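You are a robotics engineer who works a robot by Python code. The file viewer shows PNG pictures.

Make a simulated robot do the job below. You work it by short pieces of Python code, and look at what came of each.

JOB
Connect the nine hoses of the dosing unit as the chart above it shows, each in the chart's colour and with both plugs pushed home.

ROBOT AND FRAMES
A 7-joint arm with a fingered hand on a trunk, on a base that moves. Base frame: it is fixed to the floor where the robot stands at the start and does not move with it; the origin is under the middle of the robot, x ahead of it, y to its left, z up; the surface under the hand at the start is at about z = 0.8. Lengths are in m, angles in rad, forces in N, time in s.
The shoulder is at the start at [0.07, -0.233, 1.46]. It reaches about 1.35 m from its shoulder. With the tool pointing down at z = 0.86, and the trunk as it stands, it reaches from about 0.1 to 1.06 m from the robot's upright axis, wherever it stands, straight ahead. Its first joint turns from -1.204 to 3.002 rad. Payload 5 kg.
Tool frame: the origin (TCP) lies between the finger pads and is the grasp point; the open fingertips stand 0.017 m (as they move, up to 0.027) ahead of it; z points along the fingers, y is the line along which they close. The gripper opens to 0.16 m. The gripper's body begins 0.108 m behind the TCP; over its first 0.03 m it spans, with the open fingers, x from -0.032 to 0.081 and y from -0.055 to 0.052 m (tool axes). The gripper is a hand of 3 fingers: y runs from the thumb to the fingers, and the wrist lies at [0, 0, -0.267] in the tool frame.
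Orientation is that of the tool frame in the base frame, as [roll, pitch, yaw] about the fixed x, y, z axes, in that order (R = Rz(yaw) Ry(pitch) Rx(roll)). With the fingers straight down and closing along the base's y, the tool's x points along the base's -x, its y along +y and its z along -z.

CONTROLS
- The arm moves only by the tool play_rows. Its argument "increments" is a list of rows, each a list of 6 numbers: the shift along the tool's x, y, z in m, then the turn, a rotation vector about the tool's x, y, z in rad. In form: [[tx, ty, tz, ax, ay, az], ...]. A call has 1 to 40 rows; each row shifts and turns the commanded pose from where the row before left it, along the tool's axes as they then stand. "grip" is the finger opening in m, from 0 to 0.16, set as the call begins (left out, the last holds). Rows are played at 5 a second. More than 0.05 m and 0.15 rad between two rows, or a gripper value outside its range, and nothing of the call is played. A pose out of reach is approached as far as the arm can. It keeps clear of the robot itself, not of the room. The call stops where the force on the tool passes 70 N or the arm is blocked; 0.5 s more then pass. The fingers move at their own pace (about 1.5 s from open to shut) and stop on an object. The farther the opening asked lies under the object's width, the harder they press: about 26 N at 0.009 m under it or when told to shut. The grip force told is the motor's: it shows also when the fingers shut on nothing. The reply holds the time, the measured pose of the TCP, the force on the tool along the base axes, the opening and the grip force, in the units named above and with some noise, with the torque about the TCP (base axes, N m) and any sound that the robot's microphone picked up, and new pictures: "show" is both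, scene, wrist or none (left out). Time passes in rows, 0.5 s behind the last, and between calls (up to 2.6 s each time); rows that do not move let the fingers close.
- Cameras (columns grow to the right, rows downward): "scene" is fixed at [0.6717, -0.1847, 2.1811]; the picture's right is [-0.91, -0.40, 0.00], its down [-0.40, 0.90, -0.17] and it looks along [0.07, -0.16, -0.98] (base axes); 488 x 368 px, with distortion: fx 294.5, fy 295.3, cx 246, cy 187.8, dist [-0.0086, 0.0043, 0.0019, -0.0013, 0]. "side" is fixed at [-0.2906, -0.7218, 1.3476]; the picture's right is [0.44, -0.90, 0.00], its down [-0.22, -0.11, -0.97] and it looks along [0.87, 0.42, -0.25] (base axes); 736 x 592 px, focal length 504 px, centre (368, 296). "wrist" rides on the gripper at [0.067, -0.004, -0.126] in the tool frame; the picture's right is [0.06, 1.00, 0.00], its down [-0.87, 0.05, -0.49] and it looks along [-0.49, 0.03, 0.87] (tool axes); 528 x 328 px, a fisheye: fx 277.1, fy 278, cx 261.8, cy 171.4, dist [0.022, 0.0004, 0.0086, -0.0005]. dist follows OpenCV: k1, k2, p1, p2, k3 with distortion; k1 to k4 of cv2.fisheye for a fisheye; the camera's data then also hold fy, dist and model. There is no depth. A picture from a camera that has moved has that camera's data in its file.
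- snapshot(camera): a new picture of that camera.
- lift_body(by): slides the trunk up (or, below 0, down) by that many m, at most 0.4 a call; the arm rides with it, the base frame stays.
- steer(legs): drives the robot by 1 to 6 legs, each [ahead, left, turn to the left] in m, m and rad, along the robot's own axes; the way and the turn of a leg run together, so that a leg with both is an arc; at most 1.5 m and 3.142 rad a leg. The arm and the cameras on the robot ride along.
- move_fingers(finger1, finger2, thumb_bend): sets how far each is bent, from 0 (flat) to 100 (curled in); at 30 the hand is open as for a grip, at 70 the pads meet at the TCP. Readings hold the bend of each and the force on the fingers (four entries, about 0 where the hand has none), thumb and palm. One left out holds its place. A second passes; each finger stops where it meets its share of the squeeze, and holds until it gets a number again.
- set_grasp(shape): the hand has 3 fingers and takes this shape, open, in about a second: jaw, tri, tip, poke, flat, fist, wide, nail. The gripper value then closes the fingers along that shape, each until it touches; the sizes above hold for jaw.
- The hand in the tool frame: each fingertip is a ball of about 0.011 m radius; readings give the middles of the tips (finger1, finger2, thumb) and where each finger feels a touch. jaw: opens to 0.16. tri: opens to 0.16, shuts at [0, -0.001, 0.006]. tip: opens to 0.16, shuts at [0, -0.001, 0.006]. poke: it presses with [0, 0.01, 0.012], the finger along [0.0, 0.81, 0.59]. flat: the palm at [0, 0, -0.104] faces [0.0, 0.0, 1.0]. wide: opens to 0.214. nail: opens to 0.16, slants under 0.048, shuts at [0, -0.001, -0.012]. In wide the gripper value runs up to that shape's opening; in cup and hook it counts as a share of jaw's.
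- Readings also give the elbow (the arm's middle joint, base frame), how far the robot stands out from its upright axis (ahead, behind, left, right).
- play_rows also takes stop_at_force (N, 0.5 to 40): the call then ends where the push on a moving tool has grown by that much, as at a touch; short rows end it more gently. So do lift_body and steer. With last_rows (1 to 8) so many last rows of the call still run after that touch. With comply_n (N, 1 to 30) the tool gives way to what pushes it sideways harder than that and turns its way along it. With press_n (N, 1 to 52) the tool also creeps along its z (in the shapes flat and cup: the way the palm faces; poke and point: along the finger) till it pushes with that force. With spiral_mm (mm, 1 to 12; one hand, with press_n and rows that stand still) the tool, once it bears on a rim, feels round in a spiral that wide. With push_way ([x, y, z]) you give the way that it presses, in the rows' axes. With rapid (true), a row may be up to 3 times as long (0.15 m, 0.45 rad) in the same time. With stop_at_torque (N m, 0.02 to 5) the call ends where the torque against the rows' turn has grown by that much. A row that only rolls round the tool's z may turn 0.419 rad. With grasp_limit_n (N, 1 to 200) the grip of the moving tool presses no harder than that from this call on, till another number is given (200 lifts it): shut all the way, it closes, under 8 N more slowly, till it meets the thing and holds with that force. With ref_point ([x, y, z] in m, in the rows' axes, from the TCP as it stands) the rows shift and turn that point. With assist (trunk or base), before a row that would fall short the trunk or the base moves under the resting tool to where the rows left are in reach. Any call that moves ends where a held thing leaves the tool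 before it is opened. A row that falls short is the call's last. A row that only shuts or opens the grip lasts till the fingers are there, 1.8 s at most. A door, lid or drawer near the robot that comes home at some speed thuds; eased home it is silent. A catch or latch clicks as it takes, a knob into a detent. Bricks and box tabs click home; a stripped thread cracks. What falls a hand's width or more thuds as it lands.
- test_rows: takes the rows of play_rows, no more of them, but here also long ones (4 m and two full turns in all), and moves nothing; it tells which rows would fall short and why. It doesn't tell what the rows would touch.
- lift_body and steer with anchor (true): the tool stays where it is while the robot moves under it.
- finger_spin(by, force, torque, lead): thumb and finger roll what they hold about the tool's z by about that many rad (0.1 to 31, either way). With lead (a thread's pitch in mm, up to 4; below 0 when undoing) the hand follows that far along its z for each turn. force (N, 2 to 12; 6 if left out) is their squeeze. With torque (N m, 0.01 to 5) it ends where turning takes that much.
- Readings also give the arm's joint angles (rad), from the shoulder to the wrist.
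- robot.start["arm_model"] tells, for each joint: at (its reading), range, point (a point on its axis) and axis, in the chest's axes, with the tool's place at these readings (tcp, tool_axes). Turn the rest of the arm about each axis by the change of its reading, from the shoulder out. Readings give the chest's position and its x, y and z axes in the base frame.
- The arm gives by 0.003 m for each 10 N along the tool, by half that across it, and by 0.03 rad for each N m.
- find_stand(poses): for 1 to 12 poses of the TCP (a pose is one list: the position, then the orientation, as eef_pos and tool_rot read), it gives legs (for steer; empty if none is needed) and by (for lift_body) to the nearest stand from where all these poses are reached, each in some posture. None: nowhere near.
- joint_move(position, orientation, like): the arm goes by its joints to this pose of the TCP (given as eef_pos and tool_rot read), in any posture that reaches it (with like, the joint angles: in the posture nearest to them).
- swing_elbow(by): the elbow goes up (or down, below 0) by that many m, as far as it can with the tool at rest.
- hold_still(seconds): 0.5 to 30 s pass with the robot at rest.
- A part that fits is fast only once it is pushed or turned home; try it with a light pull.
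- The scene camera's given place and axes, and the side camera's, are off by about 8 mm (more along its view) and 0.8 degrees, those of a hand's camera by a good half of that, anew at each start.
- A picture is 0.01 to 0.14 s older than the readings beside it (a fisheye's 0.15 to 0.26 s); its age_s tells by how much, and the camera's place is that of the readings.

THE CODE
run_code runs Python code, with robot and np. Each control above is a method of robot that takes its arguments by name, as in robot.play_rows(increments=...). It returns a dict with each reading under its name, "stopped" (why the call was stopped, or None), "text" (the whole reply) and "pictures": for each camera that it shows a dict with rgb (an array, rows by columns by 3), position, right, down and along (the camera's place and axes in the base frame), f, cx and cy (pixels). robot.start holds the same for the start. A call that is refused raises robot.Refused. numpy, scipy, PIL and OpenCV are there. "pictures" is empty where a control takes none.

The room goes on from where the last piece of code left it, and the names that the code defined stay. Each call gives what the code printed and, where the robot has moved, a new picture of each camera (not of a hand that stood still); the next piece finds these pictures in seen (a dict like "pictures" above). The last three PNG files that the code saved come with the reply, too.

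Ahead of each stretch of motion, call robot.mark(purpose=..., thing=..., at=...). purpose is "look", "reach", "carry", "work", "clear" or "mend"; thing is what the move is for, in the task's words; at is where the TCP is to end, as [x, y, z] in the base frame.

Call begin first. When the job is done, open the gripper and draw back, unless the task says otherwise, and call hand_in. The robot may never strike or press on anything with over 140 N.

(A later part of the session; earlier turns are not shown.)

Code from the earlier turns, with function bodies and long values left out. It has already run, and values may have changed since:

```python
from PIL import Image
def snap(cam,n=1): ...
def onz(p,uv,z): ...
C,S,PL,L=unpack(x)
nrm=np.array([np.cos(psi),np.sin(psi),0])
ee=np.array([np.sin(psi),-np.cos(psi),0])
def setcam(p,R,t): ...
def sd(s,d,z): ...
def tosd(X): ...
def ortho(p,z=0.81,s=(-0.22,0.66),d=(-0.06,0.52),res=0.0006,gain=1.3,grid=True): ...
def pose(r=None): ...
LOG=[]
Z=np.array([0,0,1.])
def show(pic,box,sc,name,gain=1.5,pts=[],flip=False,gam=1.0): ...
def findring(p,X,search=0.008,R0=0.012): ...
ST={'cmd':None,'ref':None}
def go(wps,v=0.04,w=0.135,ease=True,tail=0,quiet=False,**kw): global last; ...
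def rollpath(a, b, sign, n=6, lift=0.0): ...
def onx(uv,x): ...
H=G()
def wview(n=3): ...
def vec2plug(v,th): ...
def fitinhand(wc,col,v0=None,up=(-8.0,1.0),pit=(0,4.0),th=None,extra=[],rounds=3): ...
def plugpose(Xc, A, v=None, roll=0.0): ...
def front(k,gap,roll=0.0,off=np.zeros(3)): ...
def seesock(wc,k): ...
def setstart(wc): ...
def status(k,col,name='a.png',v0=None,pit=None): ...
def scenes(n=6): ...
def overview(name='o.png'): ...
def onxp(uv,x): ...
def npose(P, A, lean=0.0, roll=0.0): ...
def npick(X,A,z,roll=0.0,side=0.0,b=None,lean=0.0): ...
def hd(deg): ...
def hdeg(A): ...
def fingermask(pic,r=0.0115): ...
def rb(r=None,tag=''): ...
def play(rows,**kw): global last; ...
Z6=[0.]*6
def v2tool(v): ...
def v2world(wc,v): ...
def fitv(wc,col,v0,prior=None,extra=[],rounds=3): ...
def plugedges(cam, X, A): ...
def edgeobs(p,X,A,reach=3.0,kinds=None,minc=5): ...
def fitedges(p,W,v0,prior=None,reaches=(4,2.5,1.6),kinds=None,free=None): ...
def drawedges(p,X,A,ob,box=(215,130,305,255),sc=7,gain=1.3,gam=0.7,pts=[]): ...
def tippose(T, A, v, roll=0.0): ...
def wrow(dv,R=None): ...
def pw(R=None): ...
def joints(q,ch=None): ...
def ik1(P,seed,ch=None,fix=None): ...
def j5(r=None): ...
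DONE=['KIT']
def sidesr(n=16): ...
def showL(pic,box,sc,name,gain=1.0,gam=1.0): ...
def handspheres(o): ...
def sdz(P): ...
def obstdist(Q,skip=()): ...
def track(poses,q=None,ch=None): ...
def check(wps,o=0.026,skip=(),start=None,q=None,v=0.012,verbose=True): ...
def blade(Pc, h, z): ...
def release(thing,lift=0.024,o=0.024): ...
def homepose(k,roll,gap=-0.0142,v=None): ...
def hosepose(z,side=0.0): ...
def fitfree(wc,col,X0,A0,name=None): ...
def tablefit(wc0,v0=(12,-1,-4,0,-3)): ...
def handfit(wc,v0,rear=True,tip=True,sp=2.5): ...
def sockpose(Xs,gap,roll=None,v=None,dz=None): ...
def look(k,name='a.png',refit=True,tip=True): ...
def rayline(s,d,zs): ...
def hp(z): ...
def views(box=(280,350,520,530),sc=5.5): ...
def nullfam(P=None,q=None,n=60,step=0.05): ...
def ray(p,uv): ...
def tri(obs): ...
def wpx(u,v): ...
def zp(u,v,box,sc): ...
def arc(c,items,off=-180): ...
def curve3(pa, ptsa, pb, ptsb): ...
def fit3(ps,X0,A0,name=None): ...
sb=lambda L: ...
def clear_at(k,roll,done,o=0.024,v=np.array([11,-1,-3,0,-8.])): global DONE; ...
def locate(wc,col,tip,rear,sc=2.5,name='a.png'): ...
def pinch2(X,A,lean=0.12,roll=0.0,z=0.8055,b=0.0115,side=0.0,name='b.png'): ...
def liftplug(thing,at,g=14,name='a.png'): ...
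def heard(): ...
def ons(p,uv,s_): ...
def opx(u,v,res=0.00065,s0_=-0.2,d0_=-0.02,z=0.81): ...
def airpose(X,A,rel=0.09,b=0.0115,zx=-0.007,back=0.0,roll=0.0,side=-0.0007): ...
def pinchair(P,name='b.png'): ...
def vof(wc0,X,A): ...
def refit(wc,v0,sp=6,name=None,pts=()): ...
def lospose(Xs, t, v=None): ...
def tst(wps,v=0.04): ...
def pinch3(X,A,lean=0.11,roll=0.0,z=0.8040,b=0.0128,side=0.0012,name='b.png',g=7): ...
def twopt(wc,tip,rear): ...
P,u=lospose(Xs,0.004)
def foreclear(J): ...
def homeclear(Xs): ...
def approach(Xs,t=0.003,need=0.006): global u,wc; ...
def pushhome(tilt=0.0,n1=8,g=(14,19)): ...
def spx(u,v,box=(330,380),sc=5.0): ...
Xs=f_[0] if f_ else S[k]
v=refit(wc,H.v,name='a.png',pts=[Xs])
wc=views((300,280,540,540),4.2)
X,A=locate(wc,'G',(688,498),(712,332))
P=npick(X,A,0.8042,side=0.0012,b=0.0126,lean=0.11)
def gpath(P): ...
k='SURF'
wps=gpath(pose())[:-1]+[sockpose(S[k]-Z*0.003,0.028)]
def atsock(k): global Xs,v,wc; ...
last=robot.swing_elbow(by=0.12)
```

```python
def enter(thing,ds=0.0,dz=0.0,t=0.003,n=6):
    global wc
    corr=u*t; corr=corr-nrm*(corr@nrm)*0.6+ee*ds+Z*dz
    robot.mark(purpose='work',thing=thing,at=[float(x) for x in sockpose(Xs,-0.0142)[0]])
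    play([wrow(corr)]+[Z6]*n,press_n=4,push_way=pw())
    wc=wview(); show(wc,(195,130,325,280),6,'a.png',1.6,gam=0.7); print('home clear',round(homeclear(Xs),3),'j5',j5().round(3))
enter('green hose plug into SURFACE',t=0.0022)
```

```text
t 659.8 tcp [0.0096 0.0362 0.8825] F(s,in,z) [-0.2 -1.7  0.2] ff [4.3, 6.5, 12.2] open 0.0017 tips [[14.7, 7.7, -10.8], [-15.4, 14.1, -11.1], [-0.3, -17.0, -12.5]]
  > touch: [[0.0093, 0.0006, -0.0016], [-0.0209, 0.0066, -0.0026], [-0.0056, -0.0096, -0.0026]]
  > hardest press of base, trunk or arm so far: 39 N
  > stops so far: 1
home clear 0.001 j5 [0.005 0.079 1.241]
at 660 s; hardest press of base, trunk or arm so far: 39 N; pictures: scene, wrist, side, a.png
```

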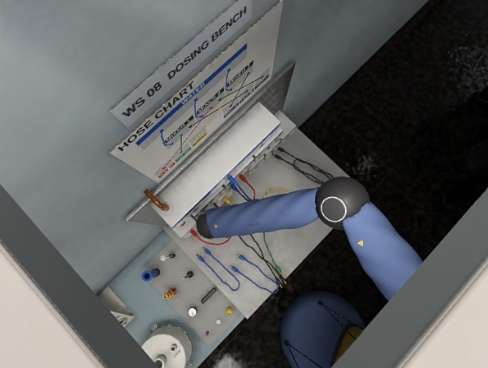

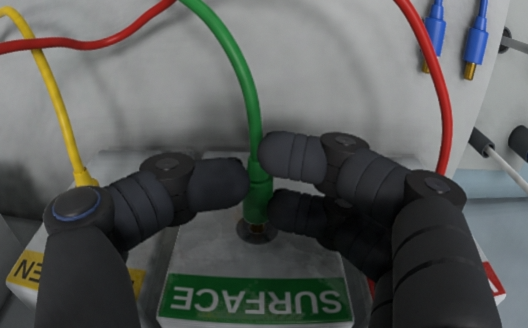

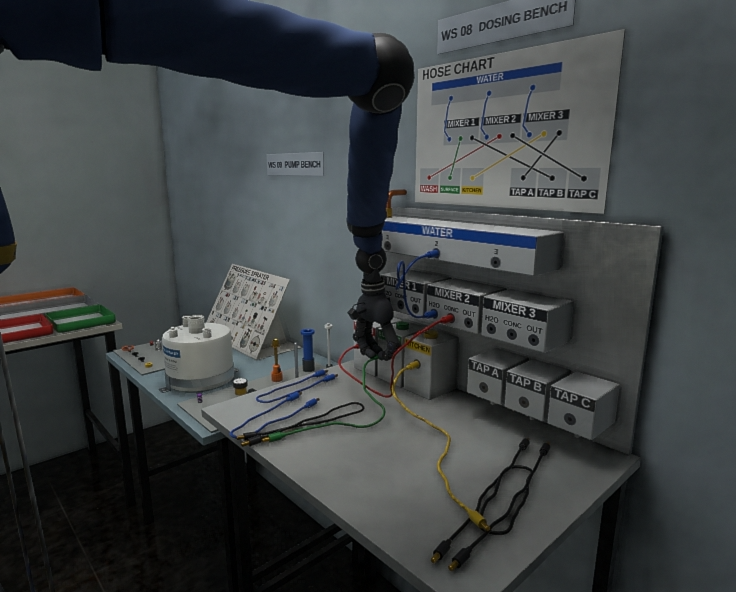

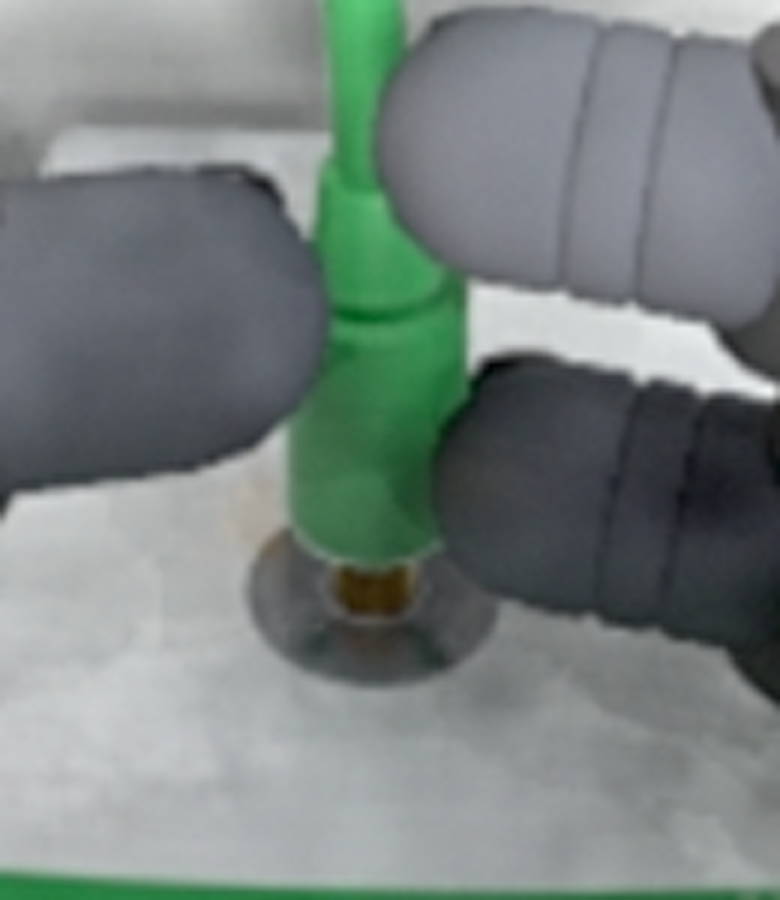

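```python
w=pushhome(tilt=0.036)
```

```text
t 661.7 tcp [0.0096 0.0314 0.8797] F(s,in,z) [ 0.4 -6.4 -1.2] ff [6.2, 8.1, 15.3] open 0.0008 tips [[14.8, 6.8, -9.6], [-15.4, 14.1, -11.1], [-0.3, -17.0, -12.5]]
  > touch: [[0.0095, 0.0006, -0.0028], [-0.0207, 0.007, -0.0017], [-0.0046, -0.0096, -0.0031]]
  > hardest press of base, trunk or arm so far: 39 N
  > stops so far: 1
 t 664.2 tcp [0.0084 0.0257 0.881 ] F(s,in,z) [  0.1 -12.4   0.5] ff [9.4, 10.3, 21.6] open 0.0009 tips [[14.8, 6.8, -9.6], [-15.4, 14.1, -11.1], [-0.3, -17.0, -12.5]]
  > touch: [[0.0096, -0.0001, -0.0027], [-0.0214, 0.0067, -0.0022], [-0.0053, -0.0092, -0.0027]]
  > heard: snap
  > hardest press of base, trunk or arm so far: 39 N
  > stops so far: 1
['heard: snap'] [0.006 0.079 1.238]
at 664 s; hardest press of base, trunk or arm so far: 39 N; pictures: scene, wrist, side, a.png
```

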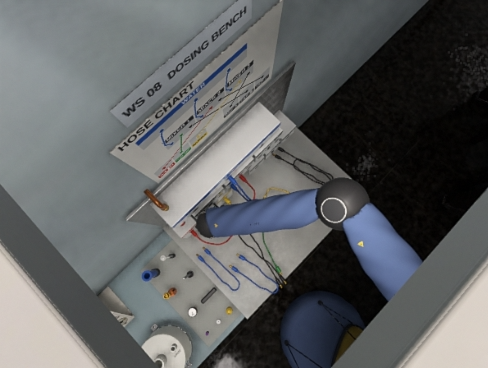

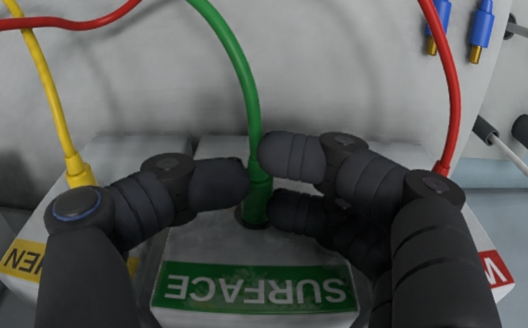

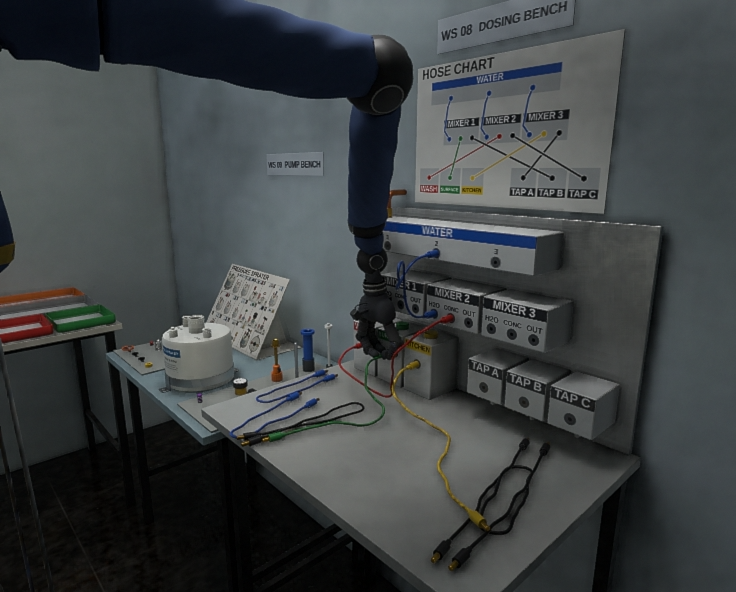

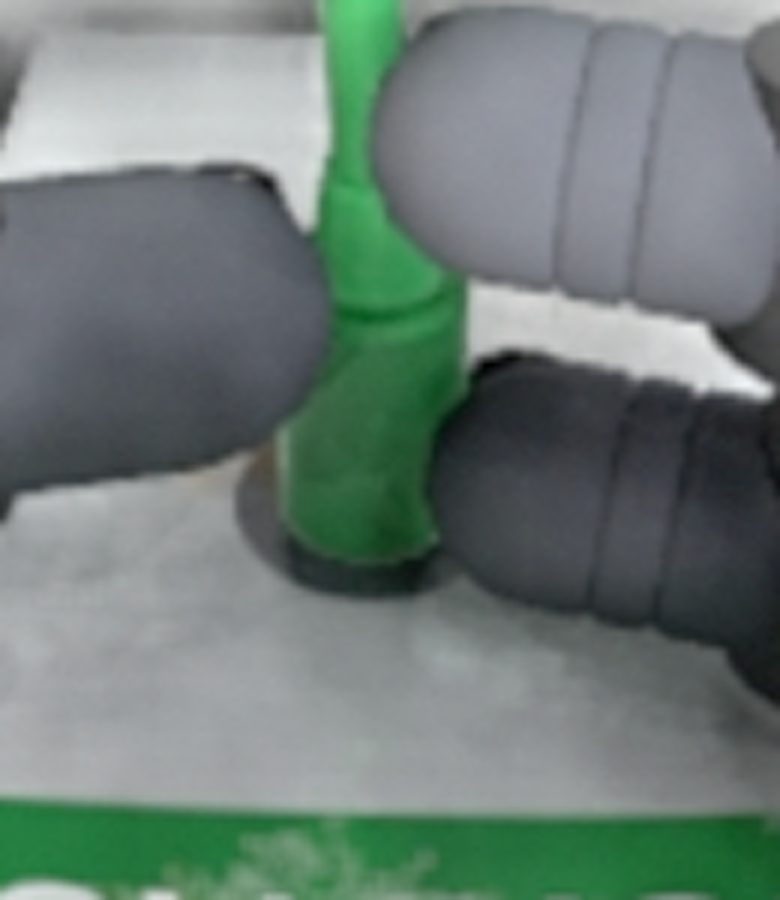

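```python
release('green hose plug'); DONE.append('SURF')
sv=sidesr(12); showL(sv,(220,370,400,470),7,'b.png',1.5,0.85)
scv=setcam(snap('scene',8),*C['scene']); Image.fromarray(ortho(scv,z=0.81,s=(-0.2,0.62),d=(-0.02,0.48),res=0.00065)).save('c.png')
```

```text
t 666.1 tcp [0.0081 0.0297 0.9064] F(s,in,z) [ 0.8 -0.1  0.4] ff [0.0, 0.0, 0.0] open 0.026 tips [[14.7, 21.9, -11.8], [-14.3, 23.8, -10.4], [0.6, -25.2, -13.4]]
  > hardest press of base, trunk or arm so far: 39 N
  > stops so far: 1
at 666 s; hardest press of base, trunk or arm so far: 39 N; pictures: scene, wrist, side, b.png, c.png
```

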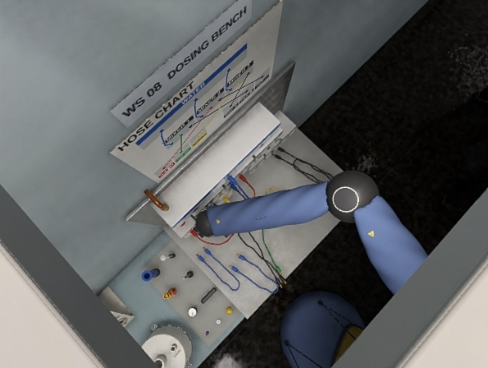

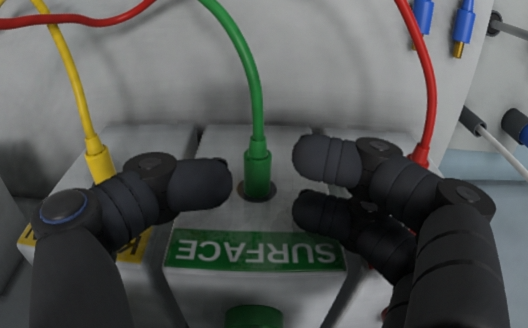

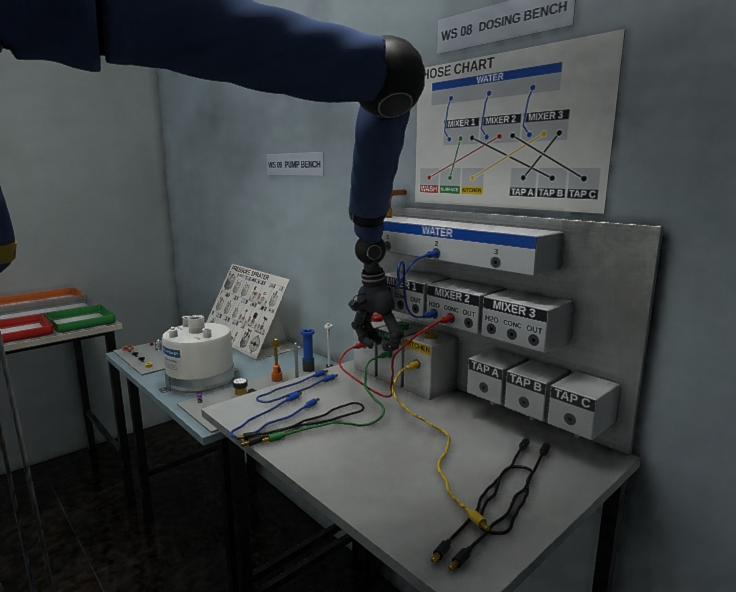

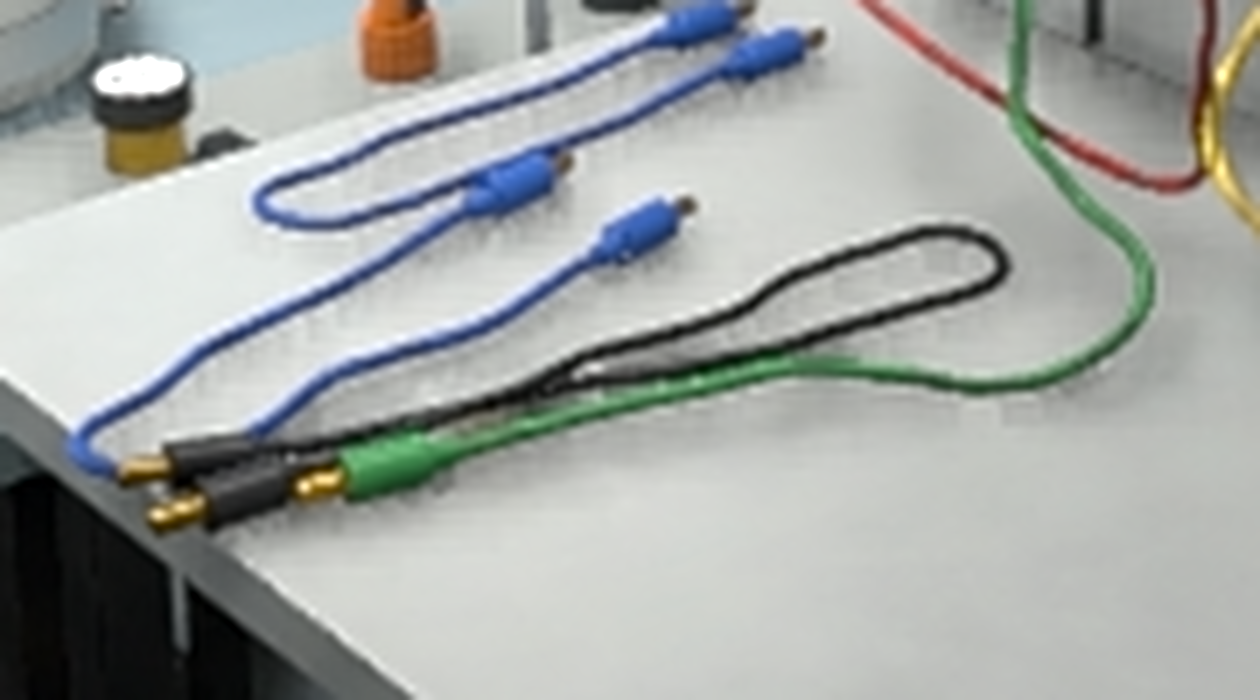

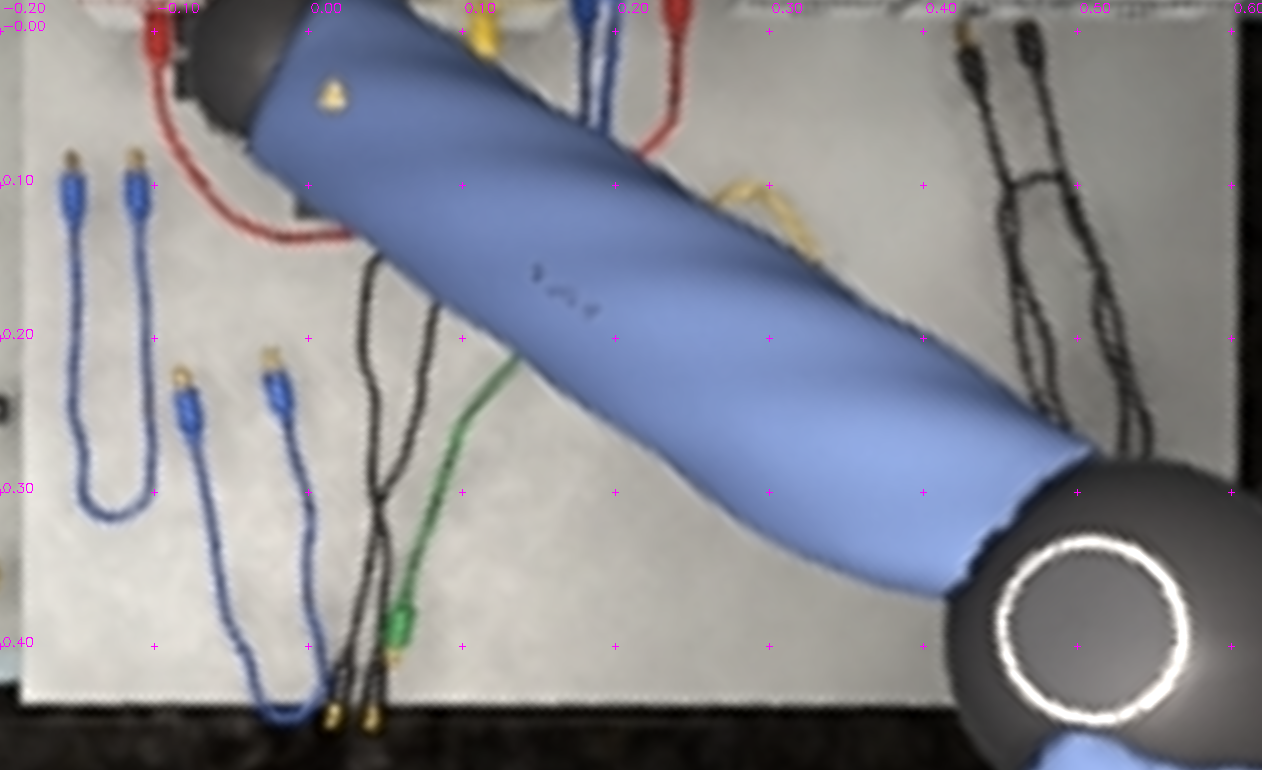

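```python
p,R=pose()
end=npose(sd(0.079,0.207,0.85),hd(-9))
wps=[(p-nrm*0.05+Z*0.012,R),npose(sd(0.045,0.16,0.905),hd(-5),lean=0.08),end]
print(tst(wps)); check(wps,o=0.024)
robot.mark(purpose='reach',thing='black hose',at=[float(v) for v in end[0]-Z*0.048])
go(wps,v=0.03,w=0.12,tail=3,grip=0.016)
wc=views((220,340,420,480),6)
```

```text
every row is in reach
19 steps; {'tanks': (14, 'frontf', 0), 'mixers': (23, 'frontf', 0), 'water': (23, 'j5', 0)} q end [ 1.46  0.84 -2.16  1.65 -0.9  -0.13  1.32] min margin j3 0.40 j5 [0.084 0.196 1.21 ]
 t 668.8 tcp [0.0787 0.2076 0.8497] F(s,in,z) [-0.   0.3  0. ] ff [0.0, 0.0, 0.1] open 0.0151 tips [[14.3, 17.2, -12.2], [-13.9, 18.9, -12.3], [0.1, -19.8, -13.6]]
  > hardest press of base, trunk or arm so far: 39 N
  > stops so far: 1
at 669 s; hardest press of base, trunk or arm so far: 39 N; pictures: scene, wrist, side, a.png, b.png, c.png
```

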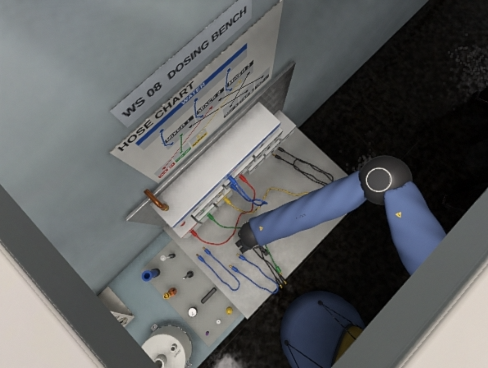

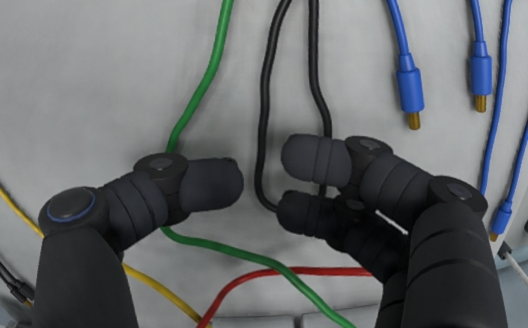

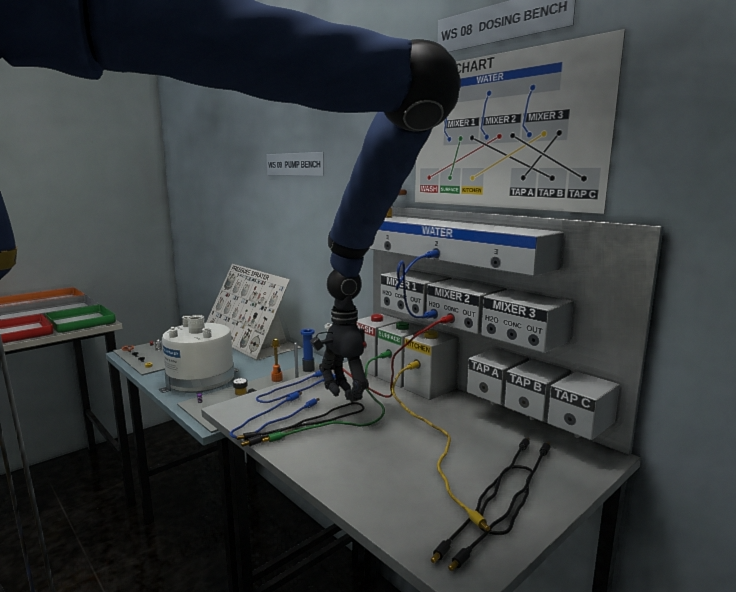

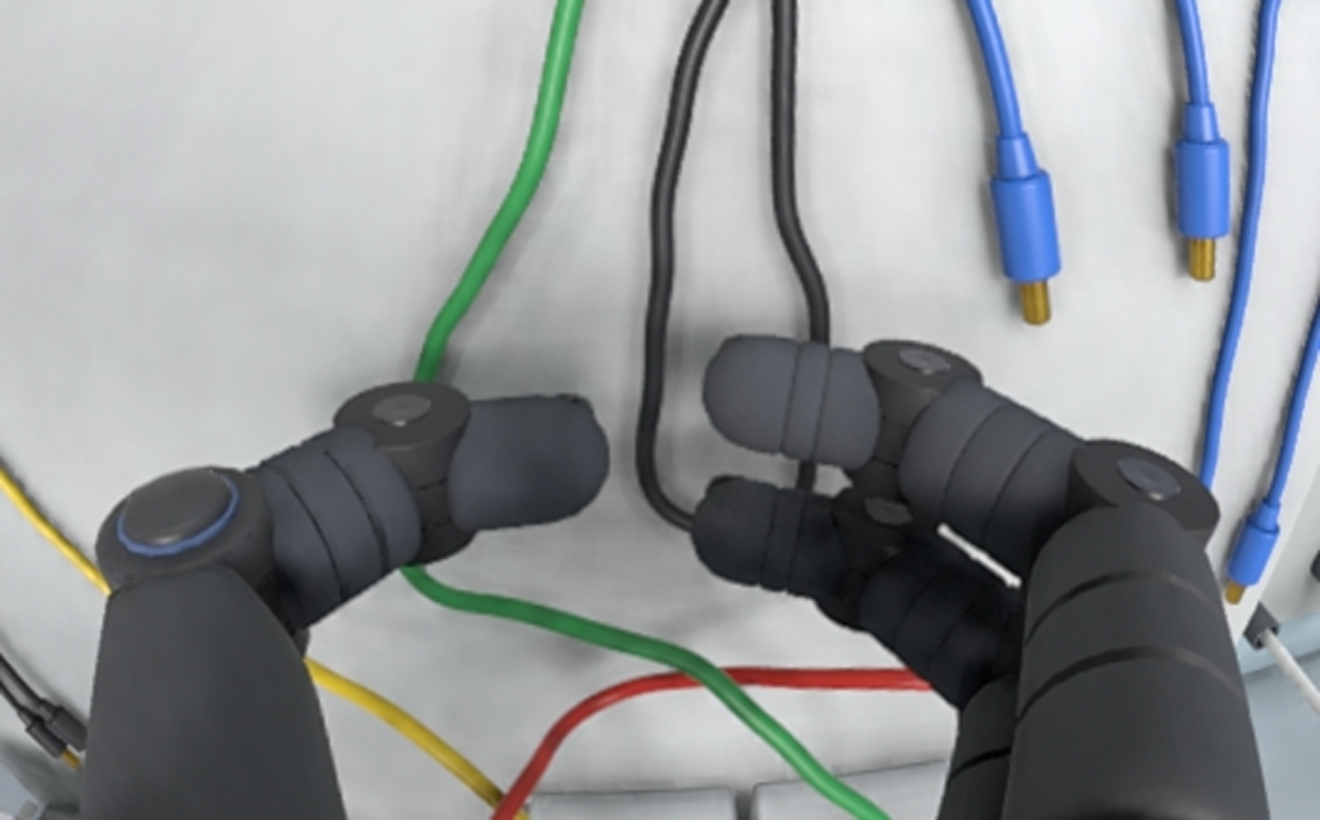

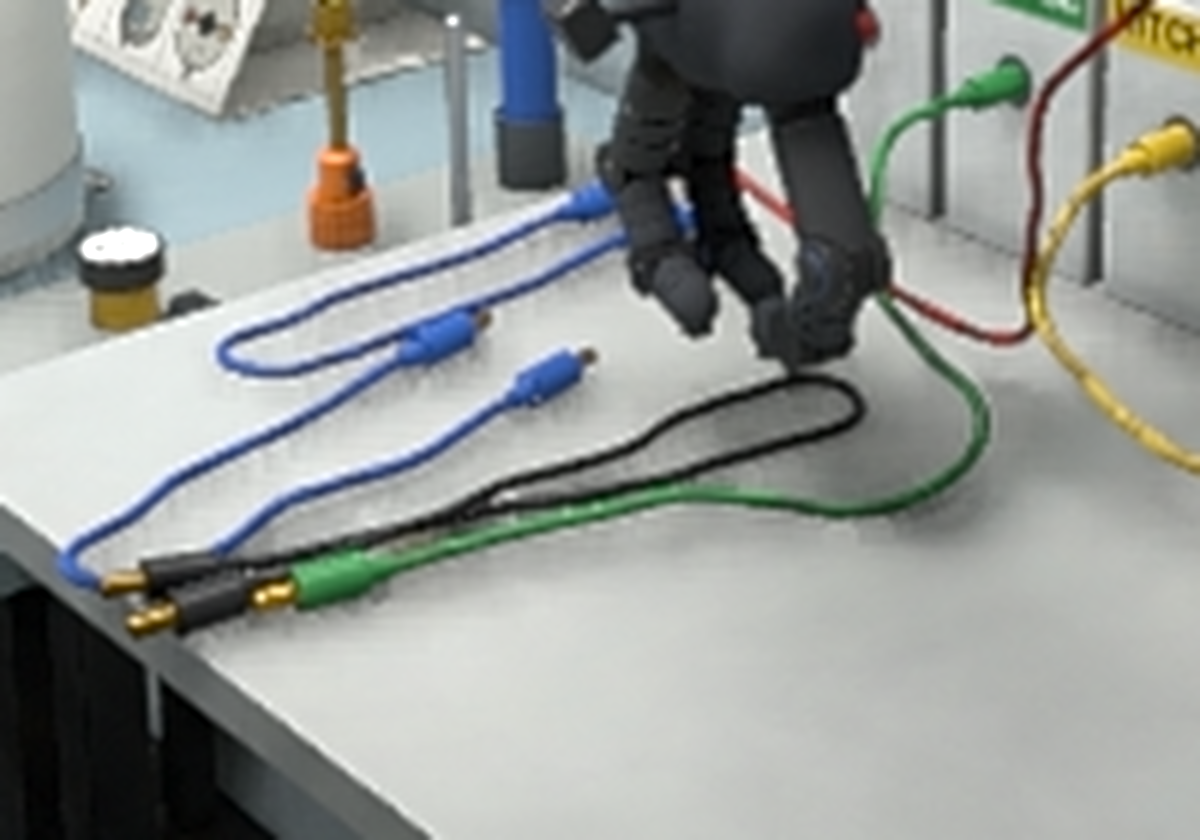

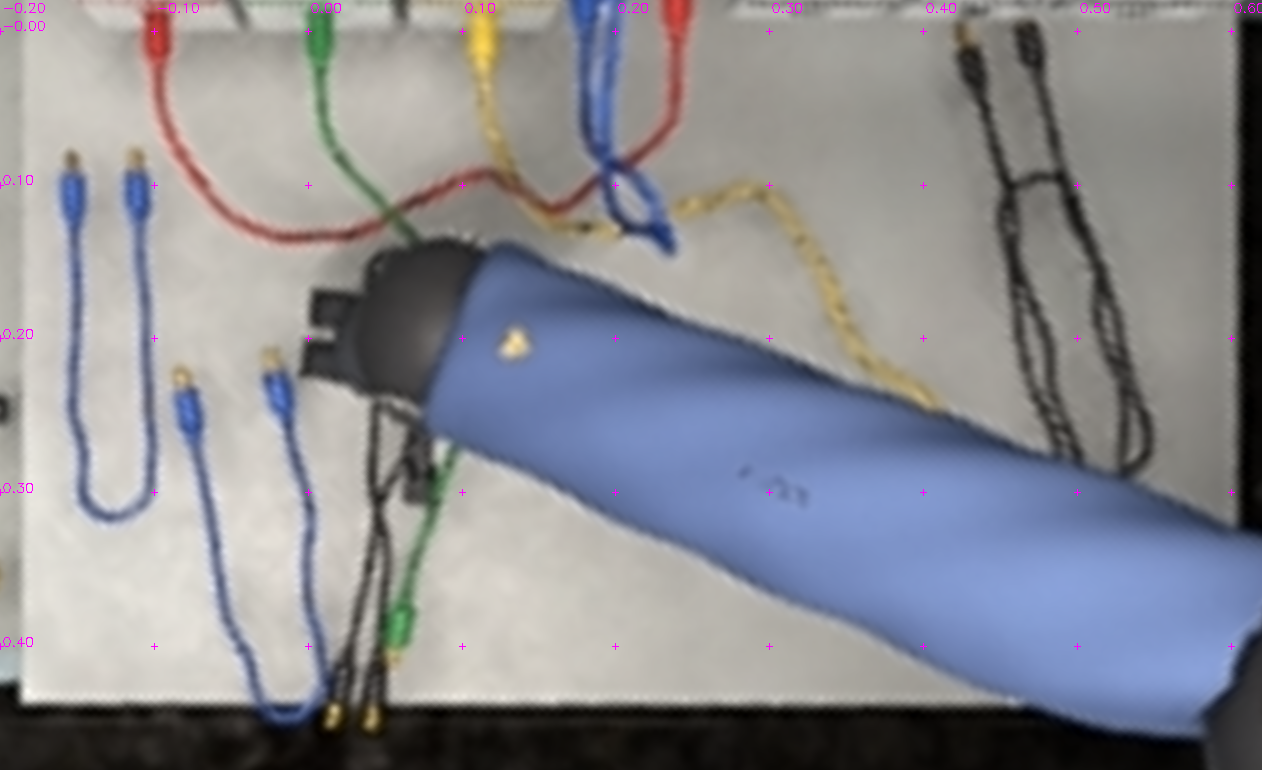

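```python
for nm,L in dict(R=[(647,450),(654,380),(659,300),(662,230),(672,140)],L=[(808,470),(820,320),(785,210),(783,100)],G=[(428,375),(445,320),(530,170)]).items():
    print(nm,[tuple(tosd(onz(wc,wpx(*p_),0.8035))[:2].round(4)) for p_ in L])
```

```text
R [(np.float64(0.0838), np.float64(0.1746)), (np.float64(0.0797), np.float64(0.1957)), (np.float64(0.0763), np.float64(0.2176)), (np.float64(0.0739), np.float64(0.2353)), (np.float64(0.0695), np.float64(0.2566))]
L [(np.float64(0.0387), np.float64(0.1637)), (np.float64(0.0358), np.float64(0.2089)), (np.float64(0.0441), np.float64(0.2379)), (np.float64(0.0433), np.float64(0.2643))]
G [(np.float64(0.1405), np.float64(0.2034)), (np.float64(0.132), np.float64(0.2184)), (np.float64(0.1034), np.float64(0.2534))]
at 669 s; hardest press of base, trunk or arm so far: 39 N; pictures: none, as the robot has not moved
```

```python
setstart(wc)
P=npose(sd(0.0782,0.200,0.8015),hd(-9))
r=go([P],v=0.012,tail=1,stop_at_force=4)
play([Z6]*5,grip=0.0,grasp_limit_n=10)
robot.mark(purpose='carry',thing='black hose',at=[float(v) for v in sd(0.46,0.33,0.84)])
go([npose(sd(0.078,0.203,0.845),hd(-8),lean=0.03)],v=0.012,tail=2)
wc=views((220,340,420,480),6)
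```

```text
t 671.2 tcp [0.0791 0.1998 0.8016] F(s,in,z) [ 0.6 -0.5  0.3] ff [0.0, 0.1, 0.0] open 0.0151 tips [[14.3, 17.2, -12.2], [-13.9, 18.9, -12.3], [0.1, -19.8, -13.6]]
  > hardest press of base, trunk or arm so far: 39 N
  > stops so far: 1
 t 673.1 tcp [0.0764 0.1993 0.8018] F(s,in,z) [-0.2  0.   1.6] ff [0.1, 0.0, 0.1] open 0.0 tips [[14.7, 7.6, -10.8], [-14.9, 7.1, -10.9], [-0.1, -9.9, -12.0]]
  > hardest press of base, trunk or arm so far: 39 N
  > stops so far: 1
 t 674.8 tcp [0.0794 0.205  0.8446] F(s,in,z) [ 0.1  0.  -0.3] ff [0.1, 0.0, 0.0] open 0.0 tips [[15.3, 6.2, -11.9], [-14.9, 7.1, -10.9], [-0.1, -9.9, -12.0]]
  > hardest press of base, trunk or arm so far: 39 N
  > stops so far: 1
at 675 s; hardest press of base, trunk or arm so far: 39 N; pictures: scene, wrist, side, a.png, b.png, c.png
```

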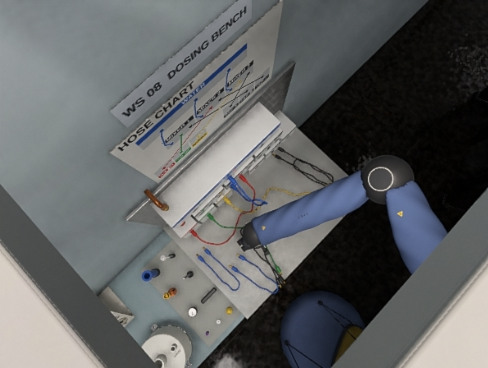

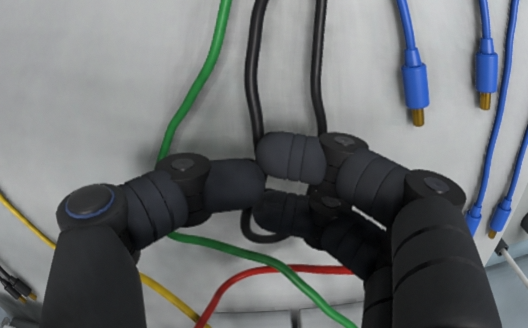

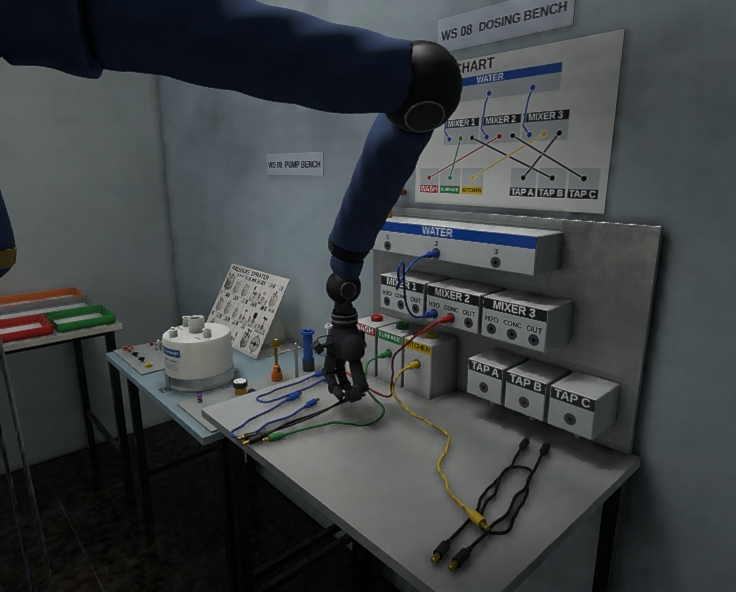

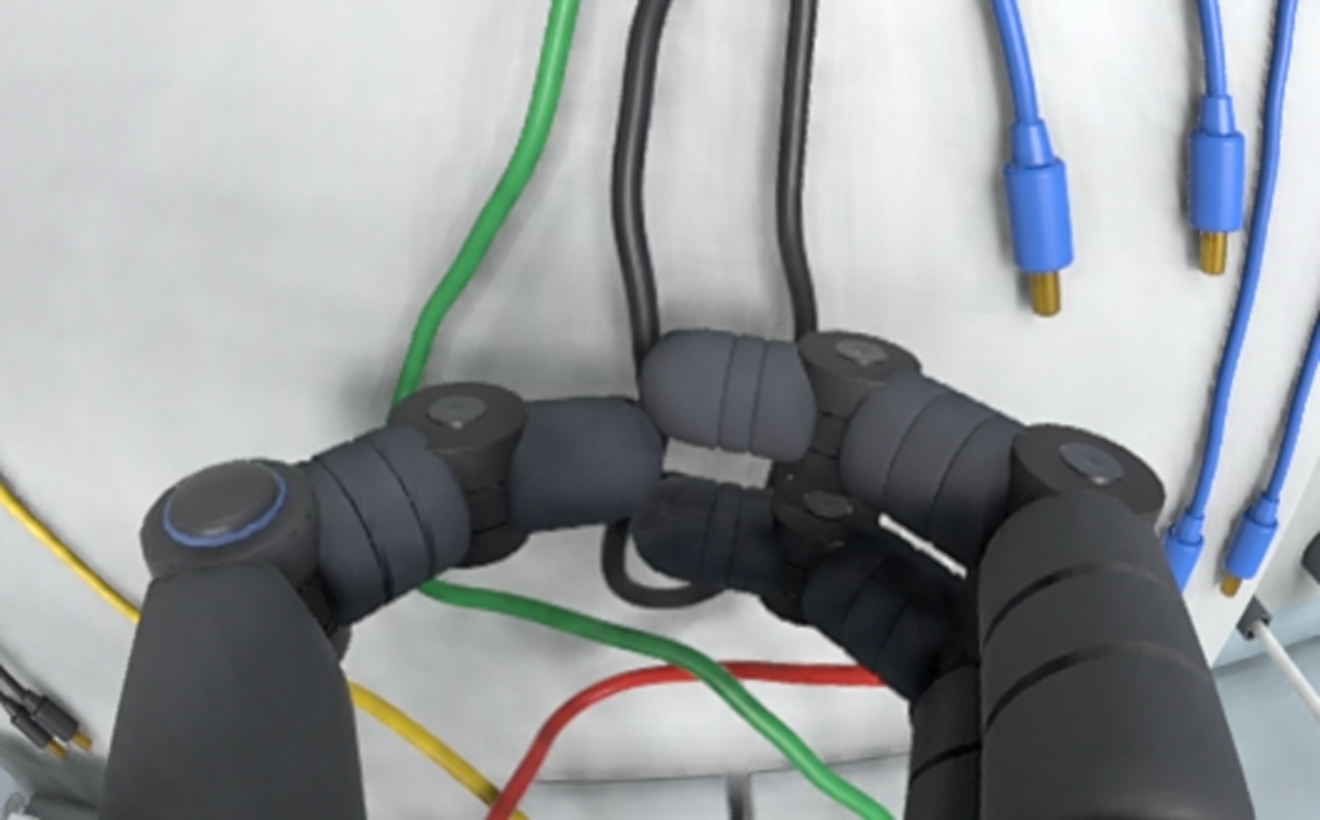

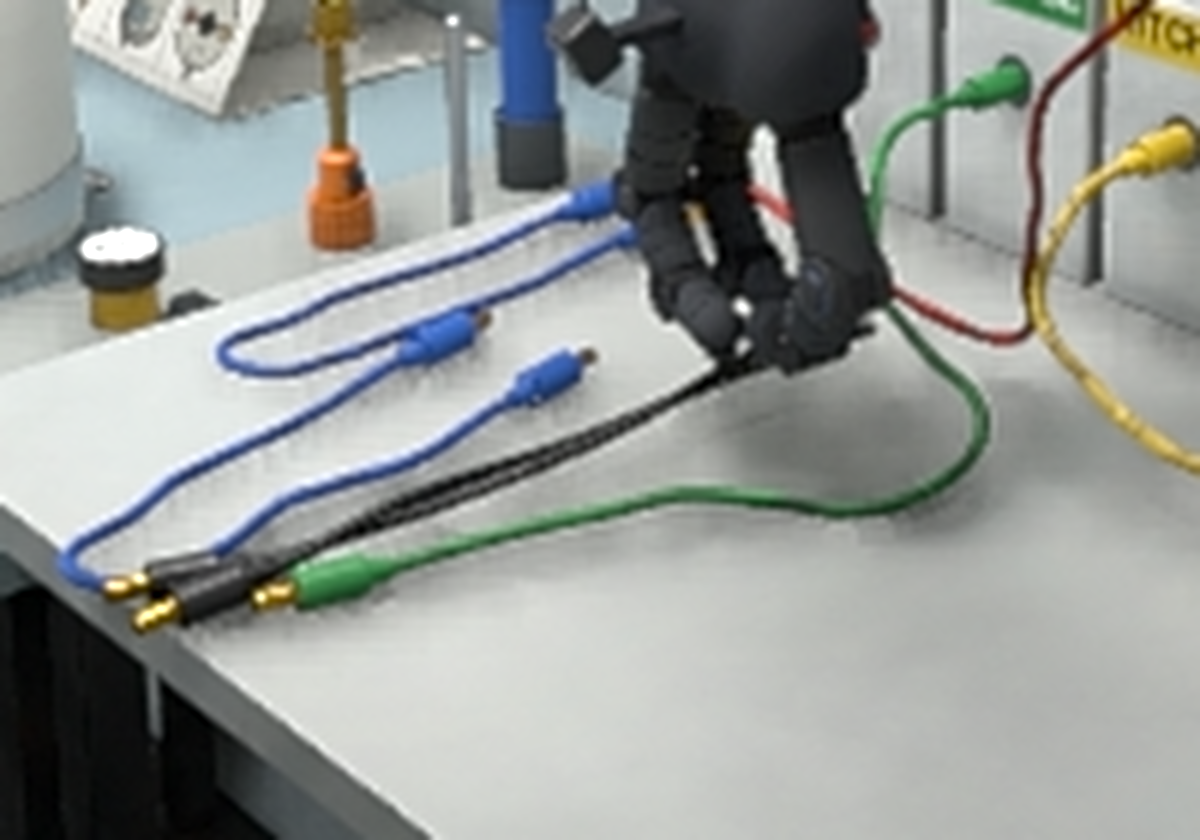

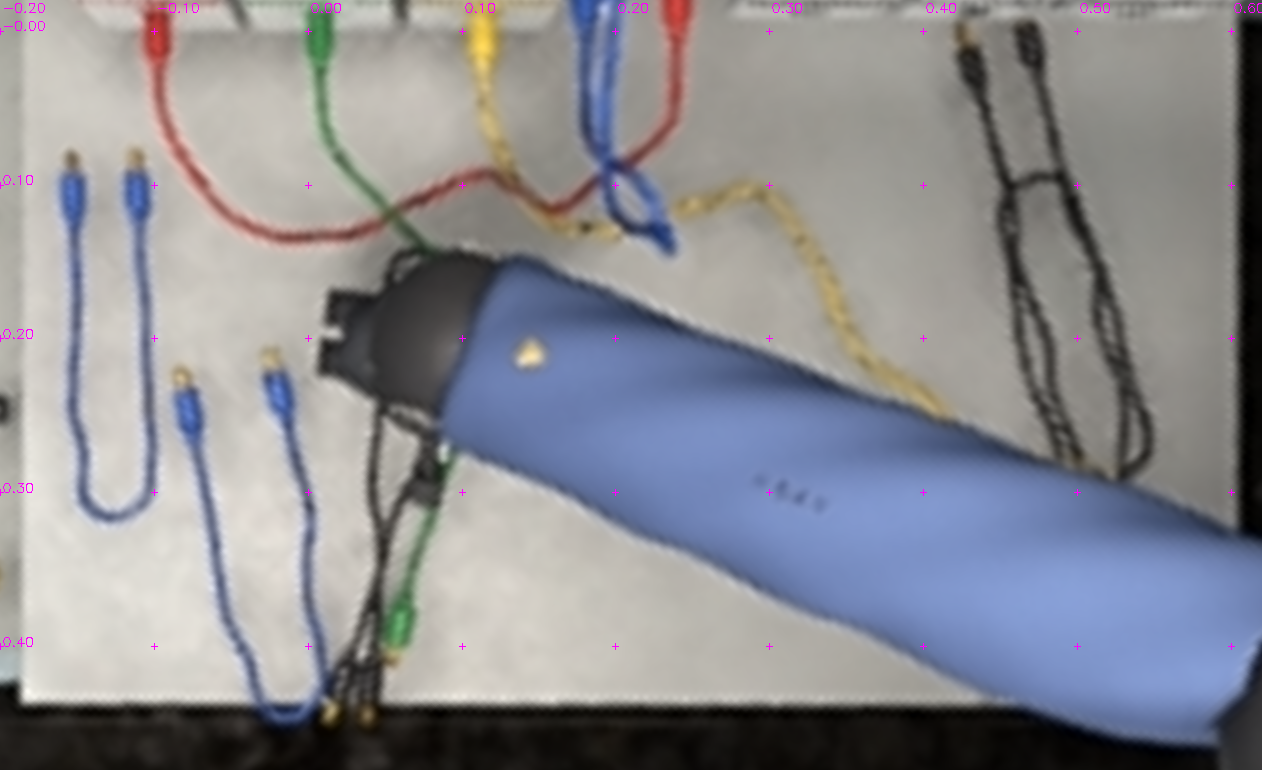

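```python
wps=[npose(sd(0.072,0.24,0.96),hd(-3),lean=0.12,roll=0.03),npose(sd(0.06,0.295,1.07),hd(3),lean=0.25,roll=0.08),npose(sd(0.07,0.34,1.175),hd(8),lean=0.35,roll=0.15),npose(sd(0.19,0.345,1.19),hd(12),lean=0.35,roll=0.15)]
print(tst(wps)); check(wps)
```

```text
every row is in reach
41 steps; {} q end [ 2.    1.54 -2.03  2.45 -1.24 -0.25  1.05] min margin j4 0.03 j5 [0.273 0.433 1.528]
at 675 s; hardest press of base, trunk or arm so far: 39 N; pictures: scene, wrist, side
```

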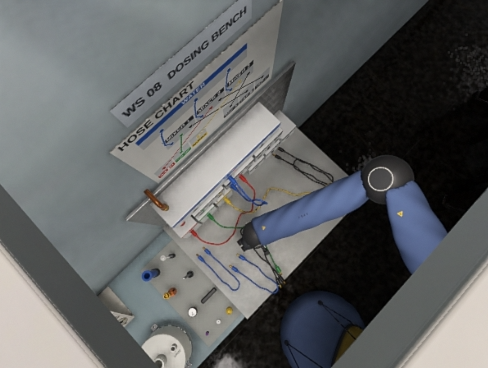

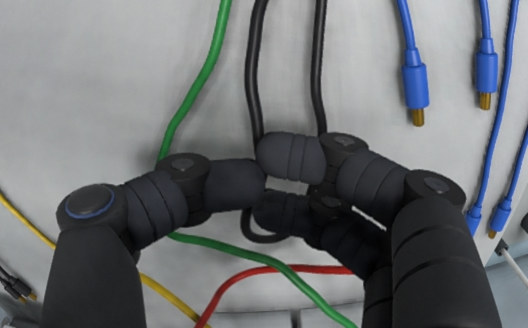

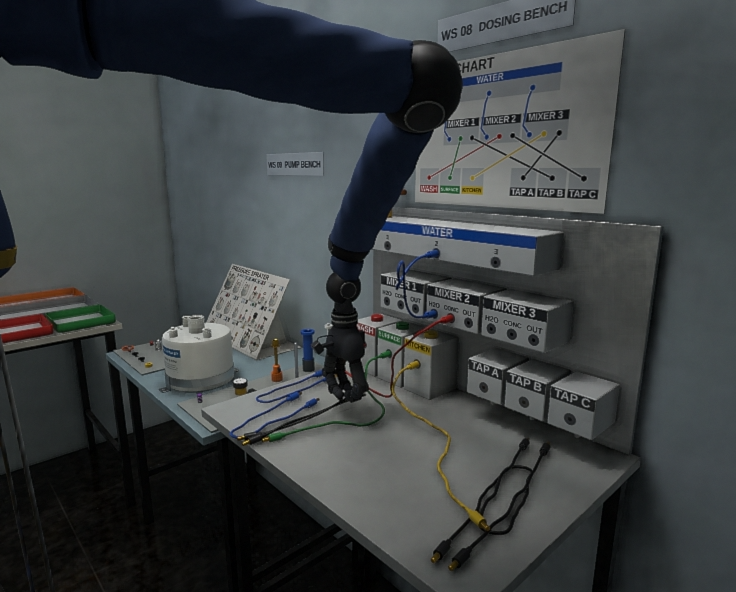

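```python
wps=[npose(sd(0.072,0.24,0.96),hd(-3),lean=0.12,roll=0.03),npose(sd(0.06,0.29,1.07),hd(3),lean=0.25,roll=0.08),npose(sd(0.075,0.325,1.175),hd(8),lean=0.35,roll=0.15)]
go(wps,v=0.028,w=0.1,tail=2)
sv=sidesr(1); showL(sv,(190,240,430,480),4.5,'b.png',1.5,0.85)
```

```text
t 678.3 tcp [0.0735 0.3261 1.1737] F(s,in,z) [-0.   0.2  0.2] ff [0.0, 0.0, 0.0] open 0.0 tips [[14.7, 5.0, -13.2], [-15.7, 4.4, -13.0], [0.3, -7.5, -13.5]]
  > hardest press of base, trunk or arm so far: 39 N
  > stops so far: 1
at 679 s; hardest press of base, trunk or arm so far: 39 N; pictures: scene, wrist, side, b.png
```

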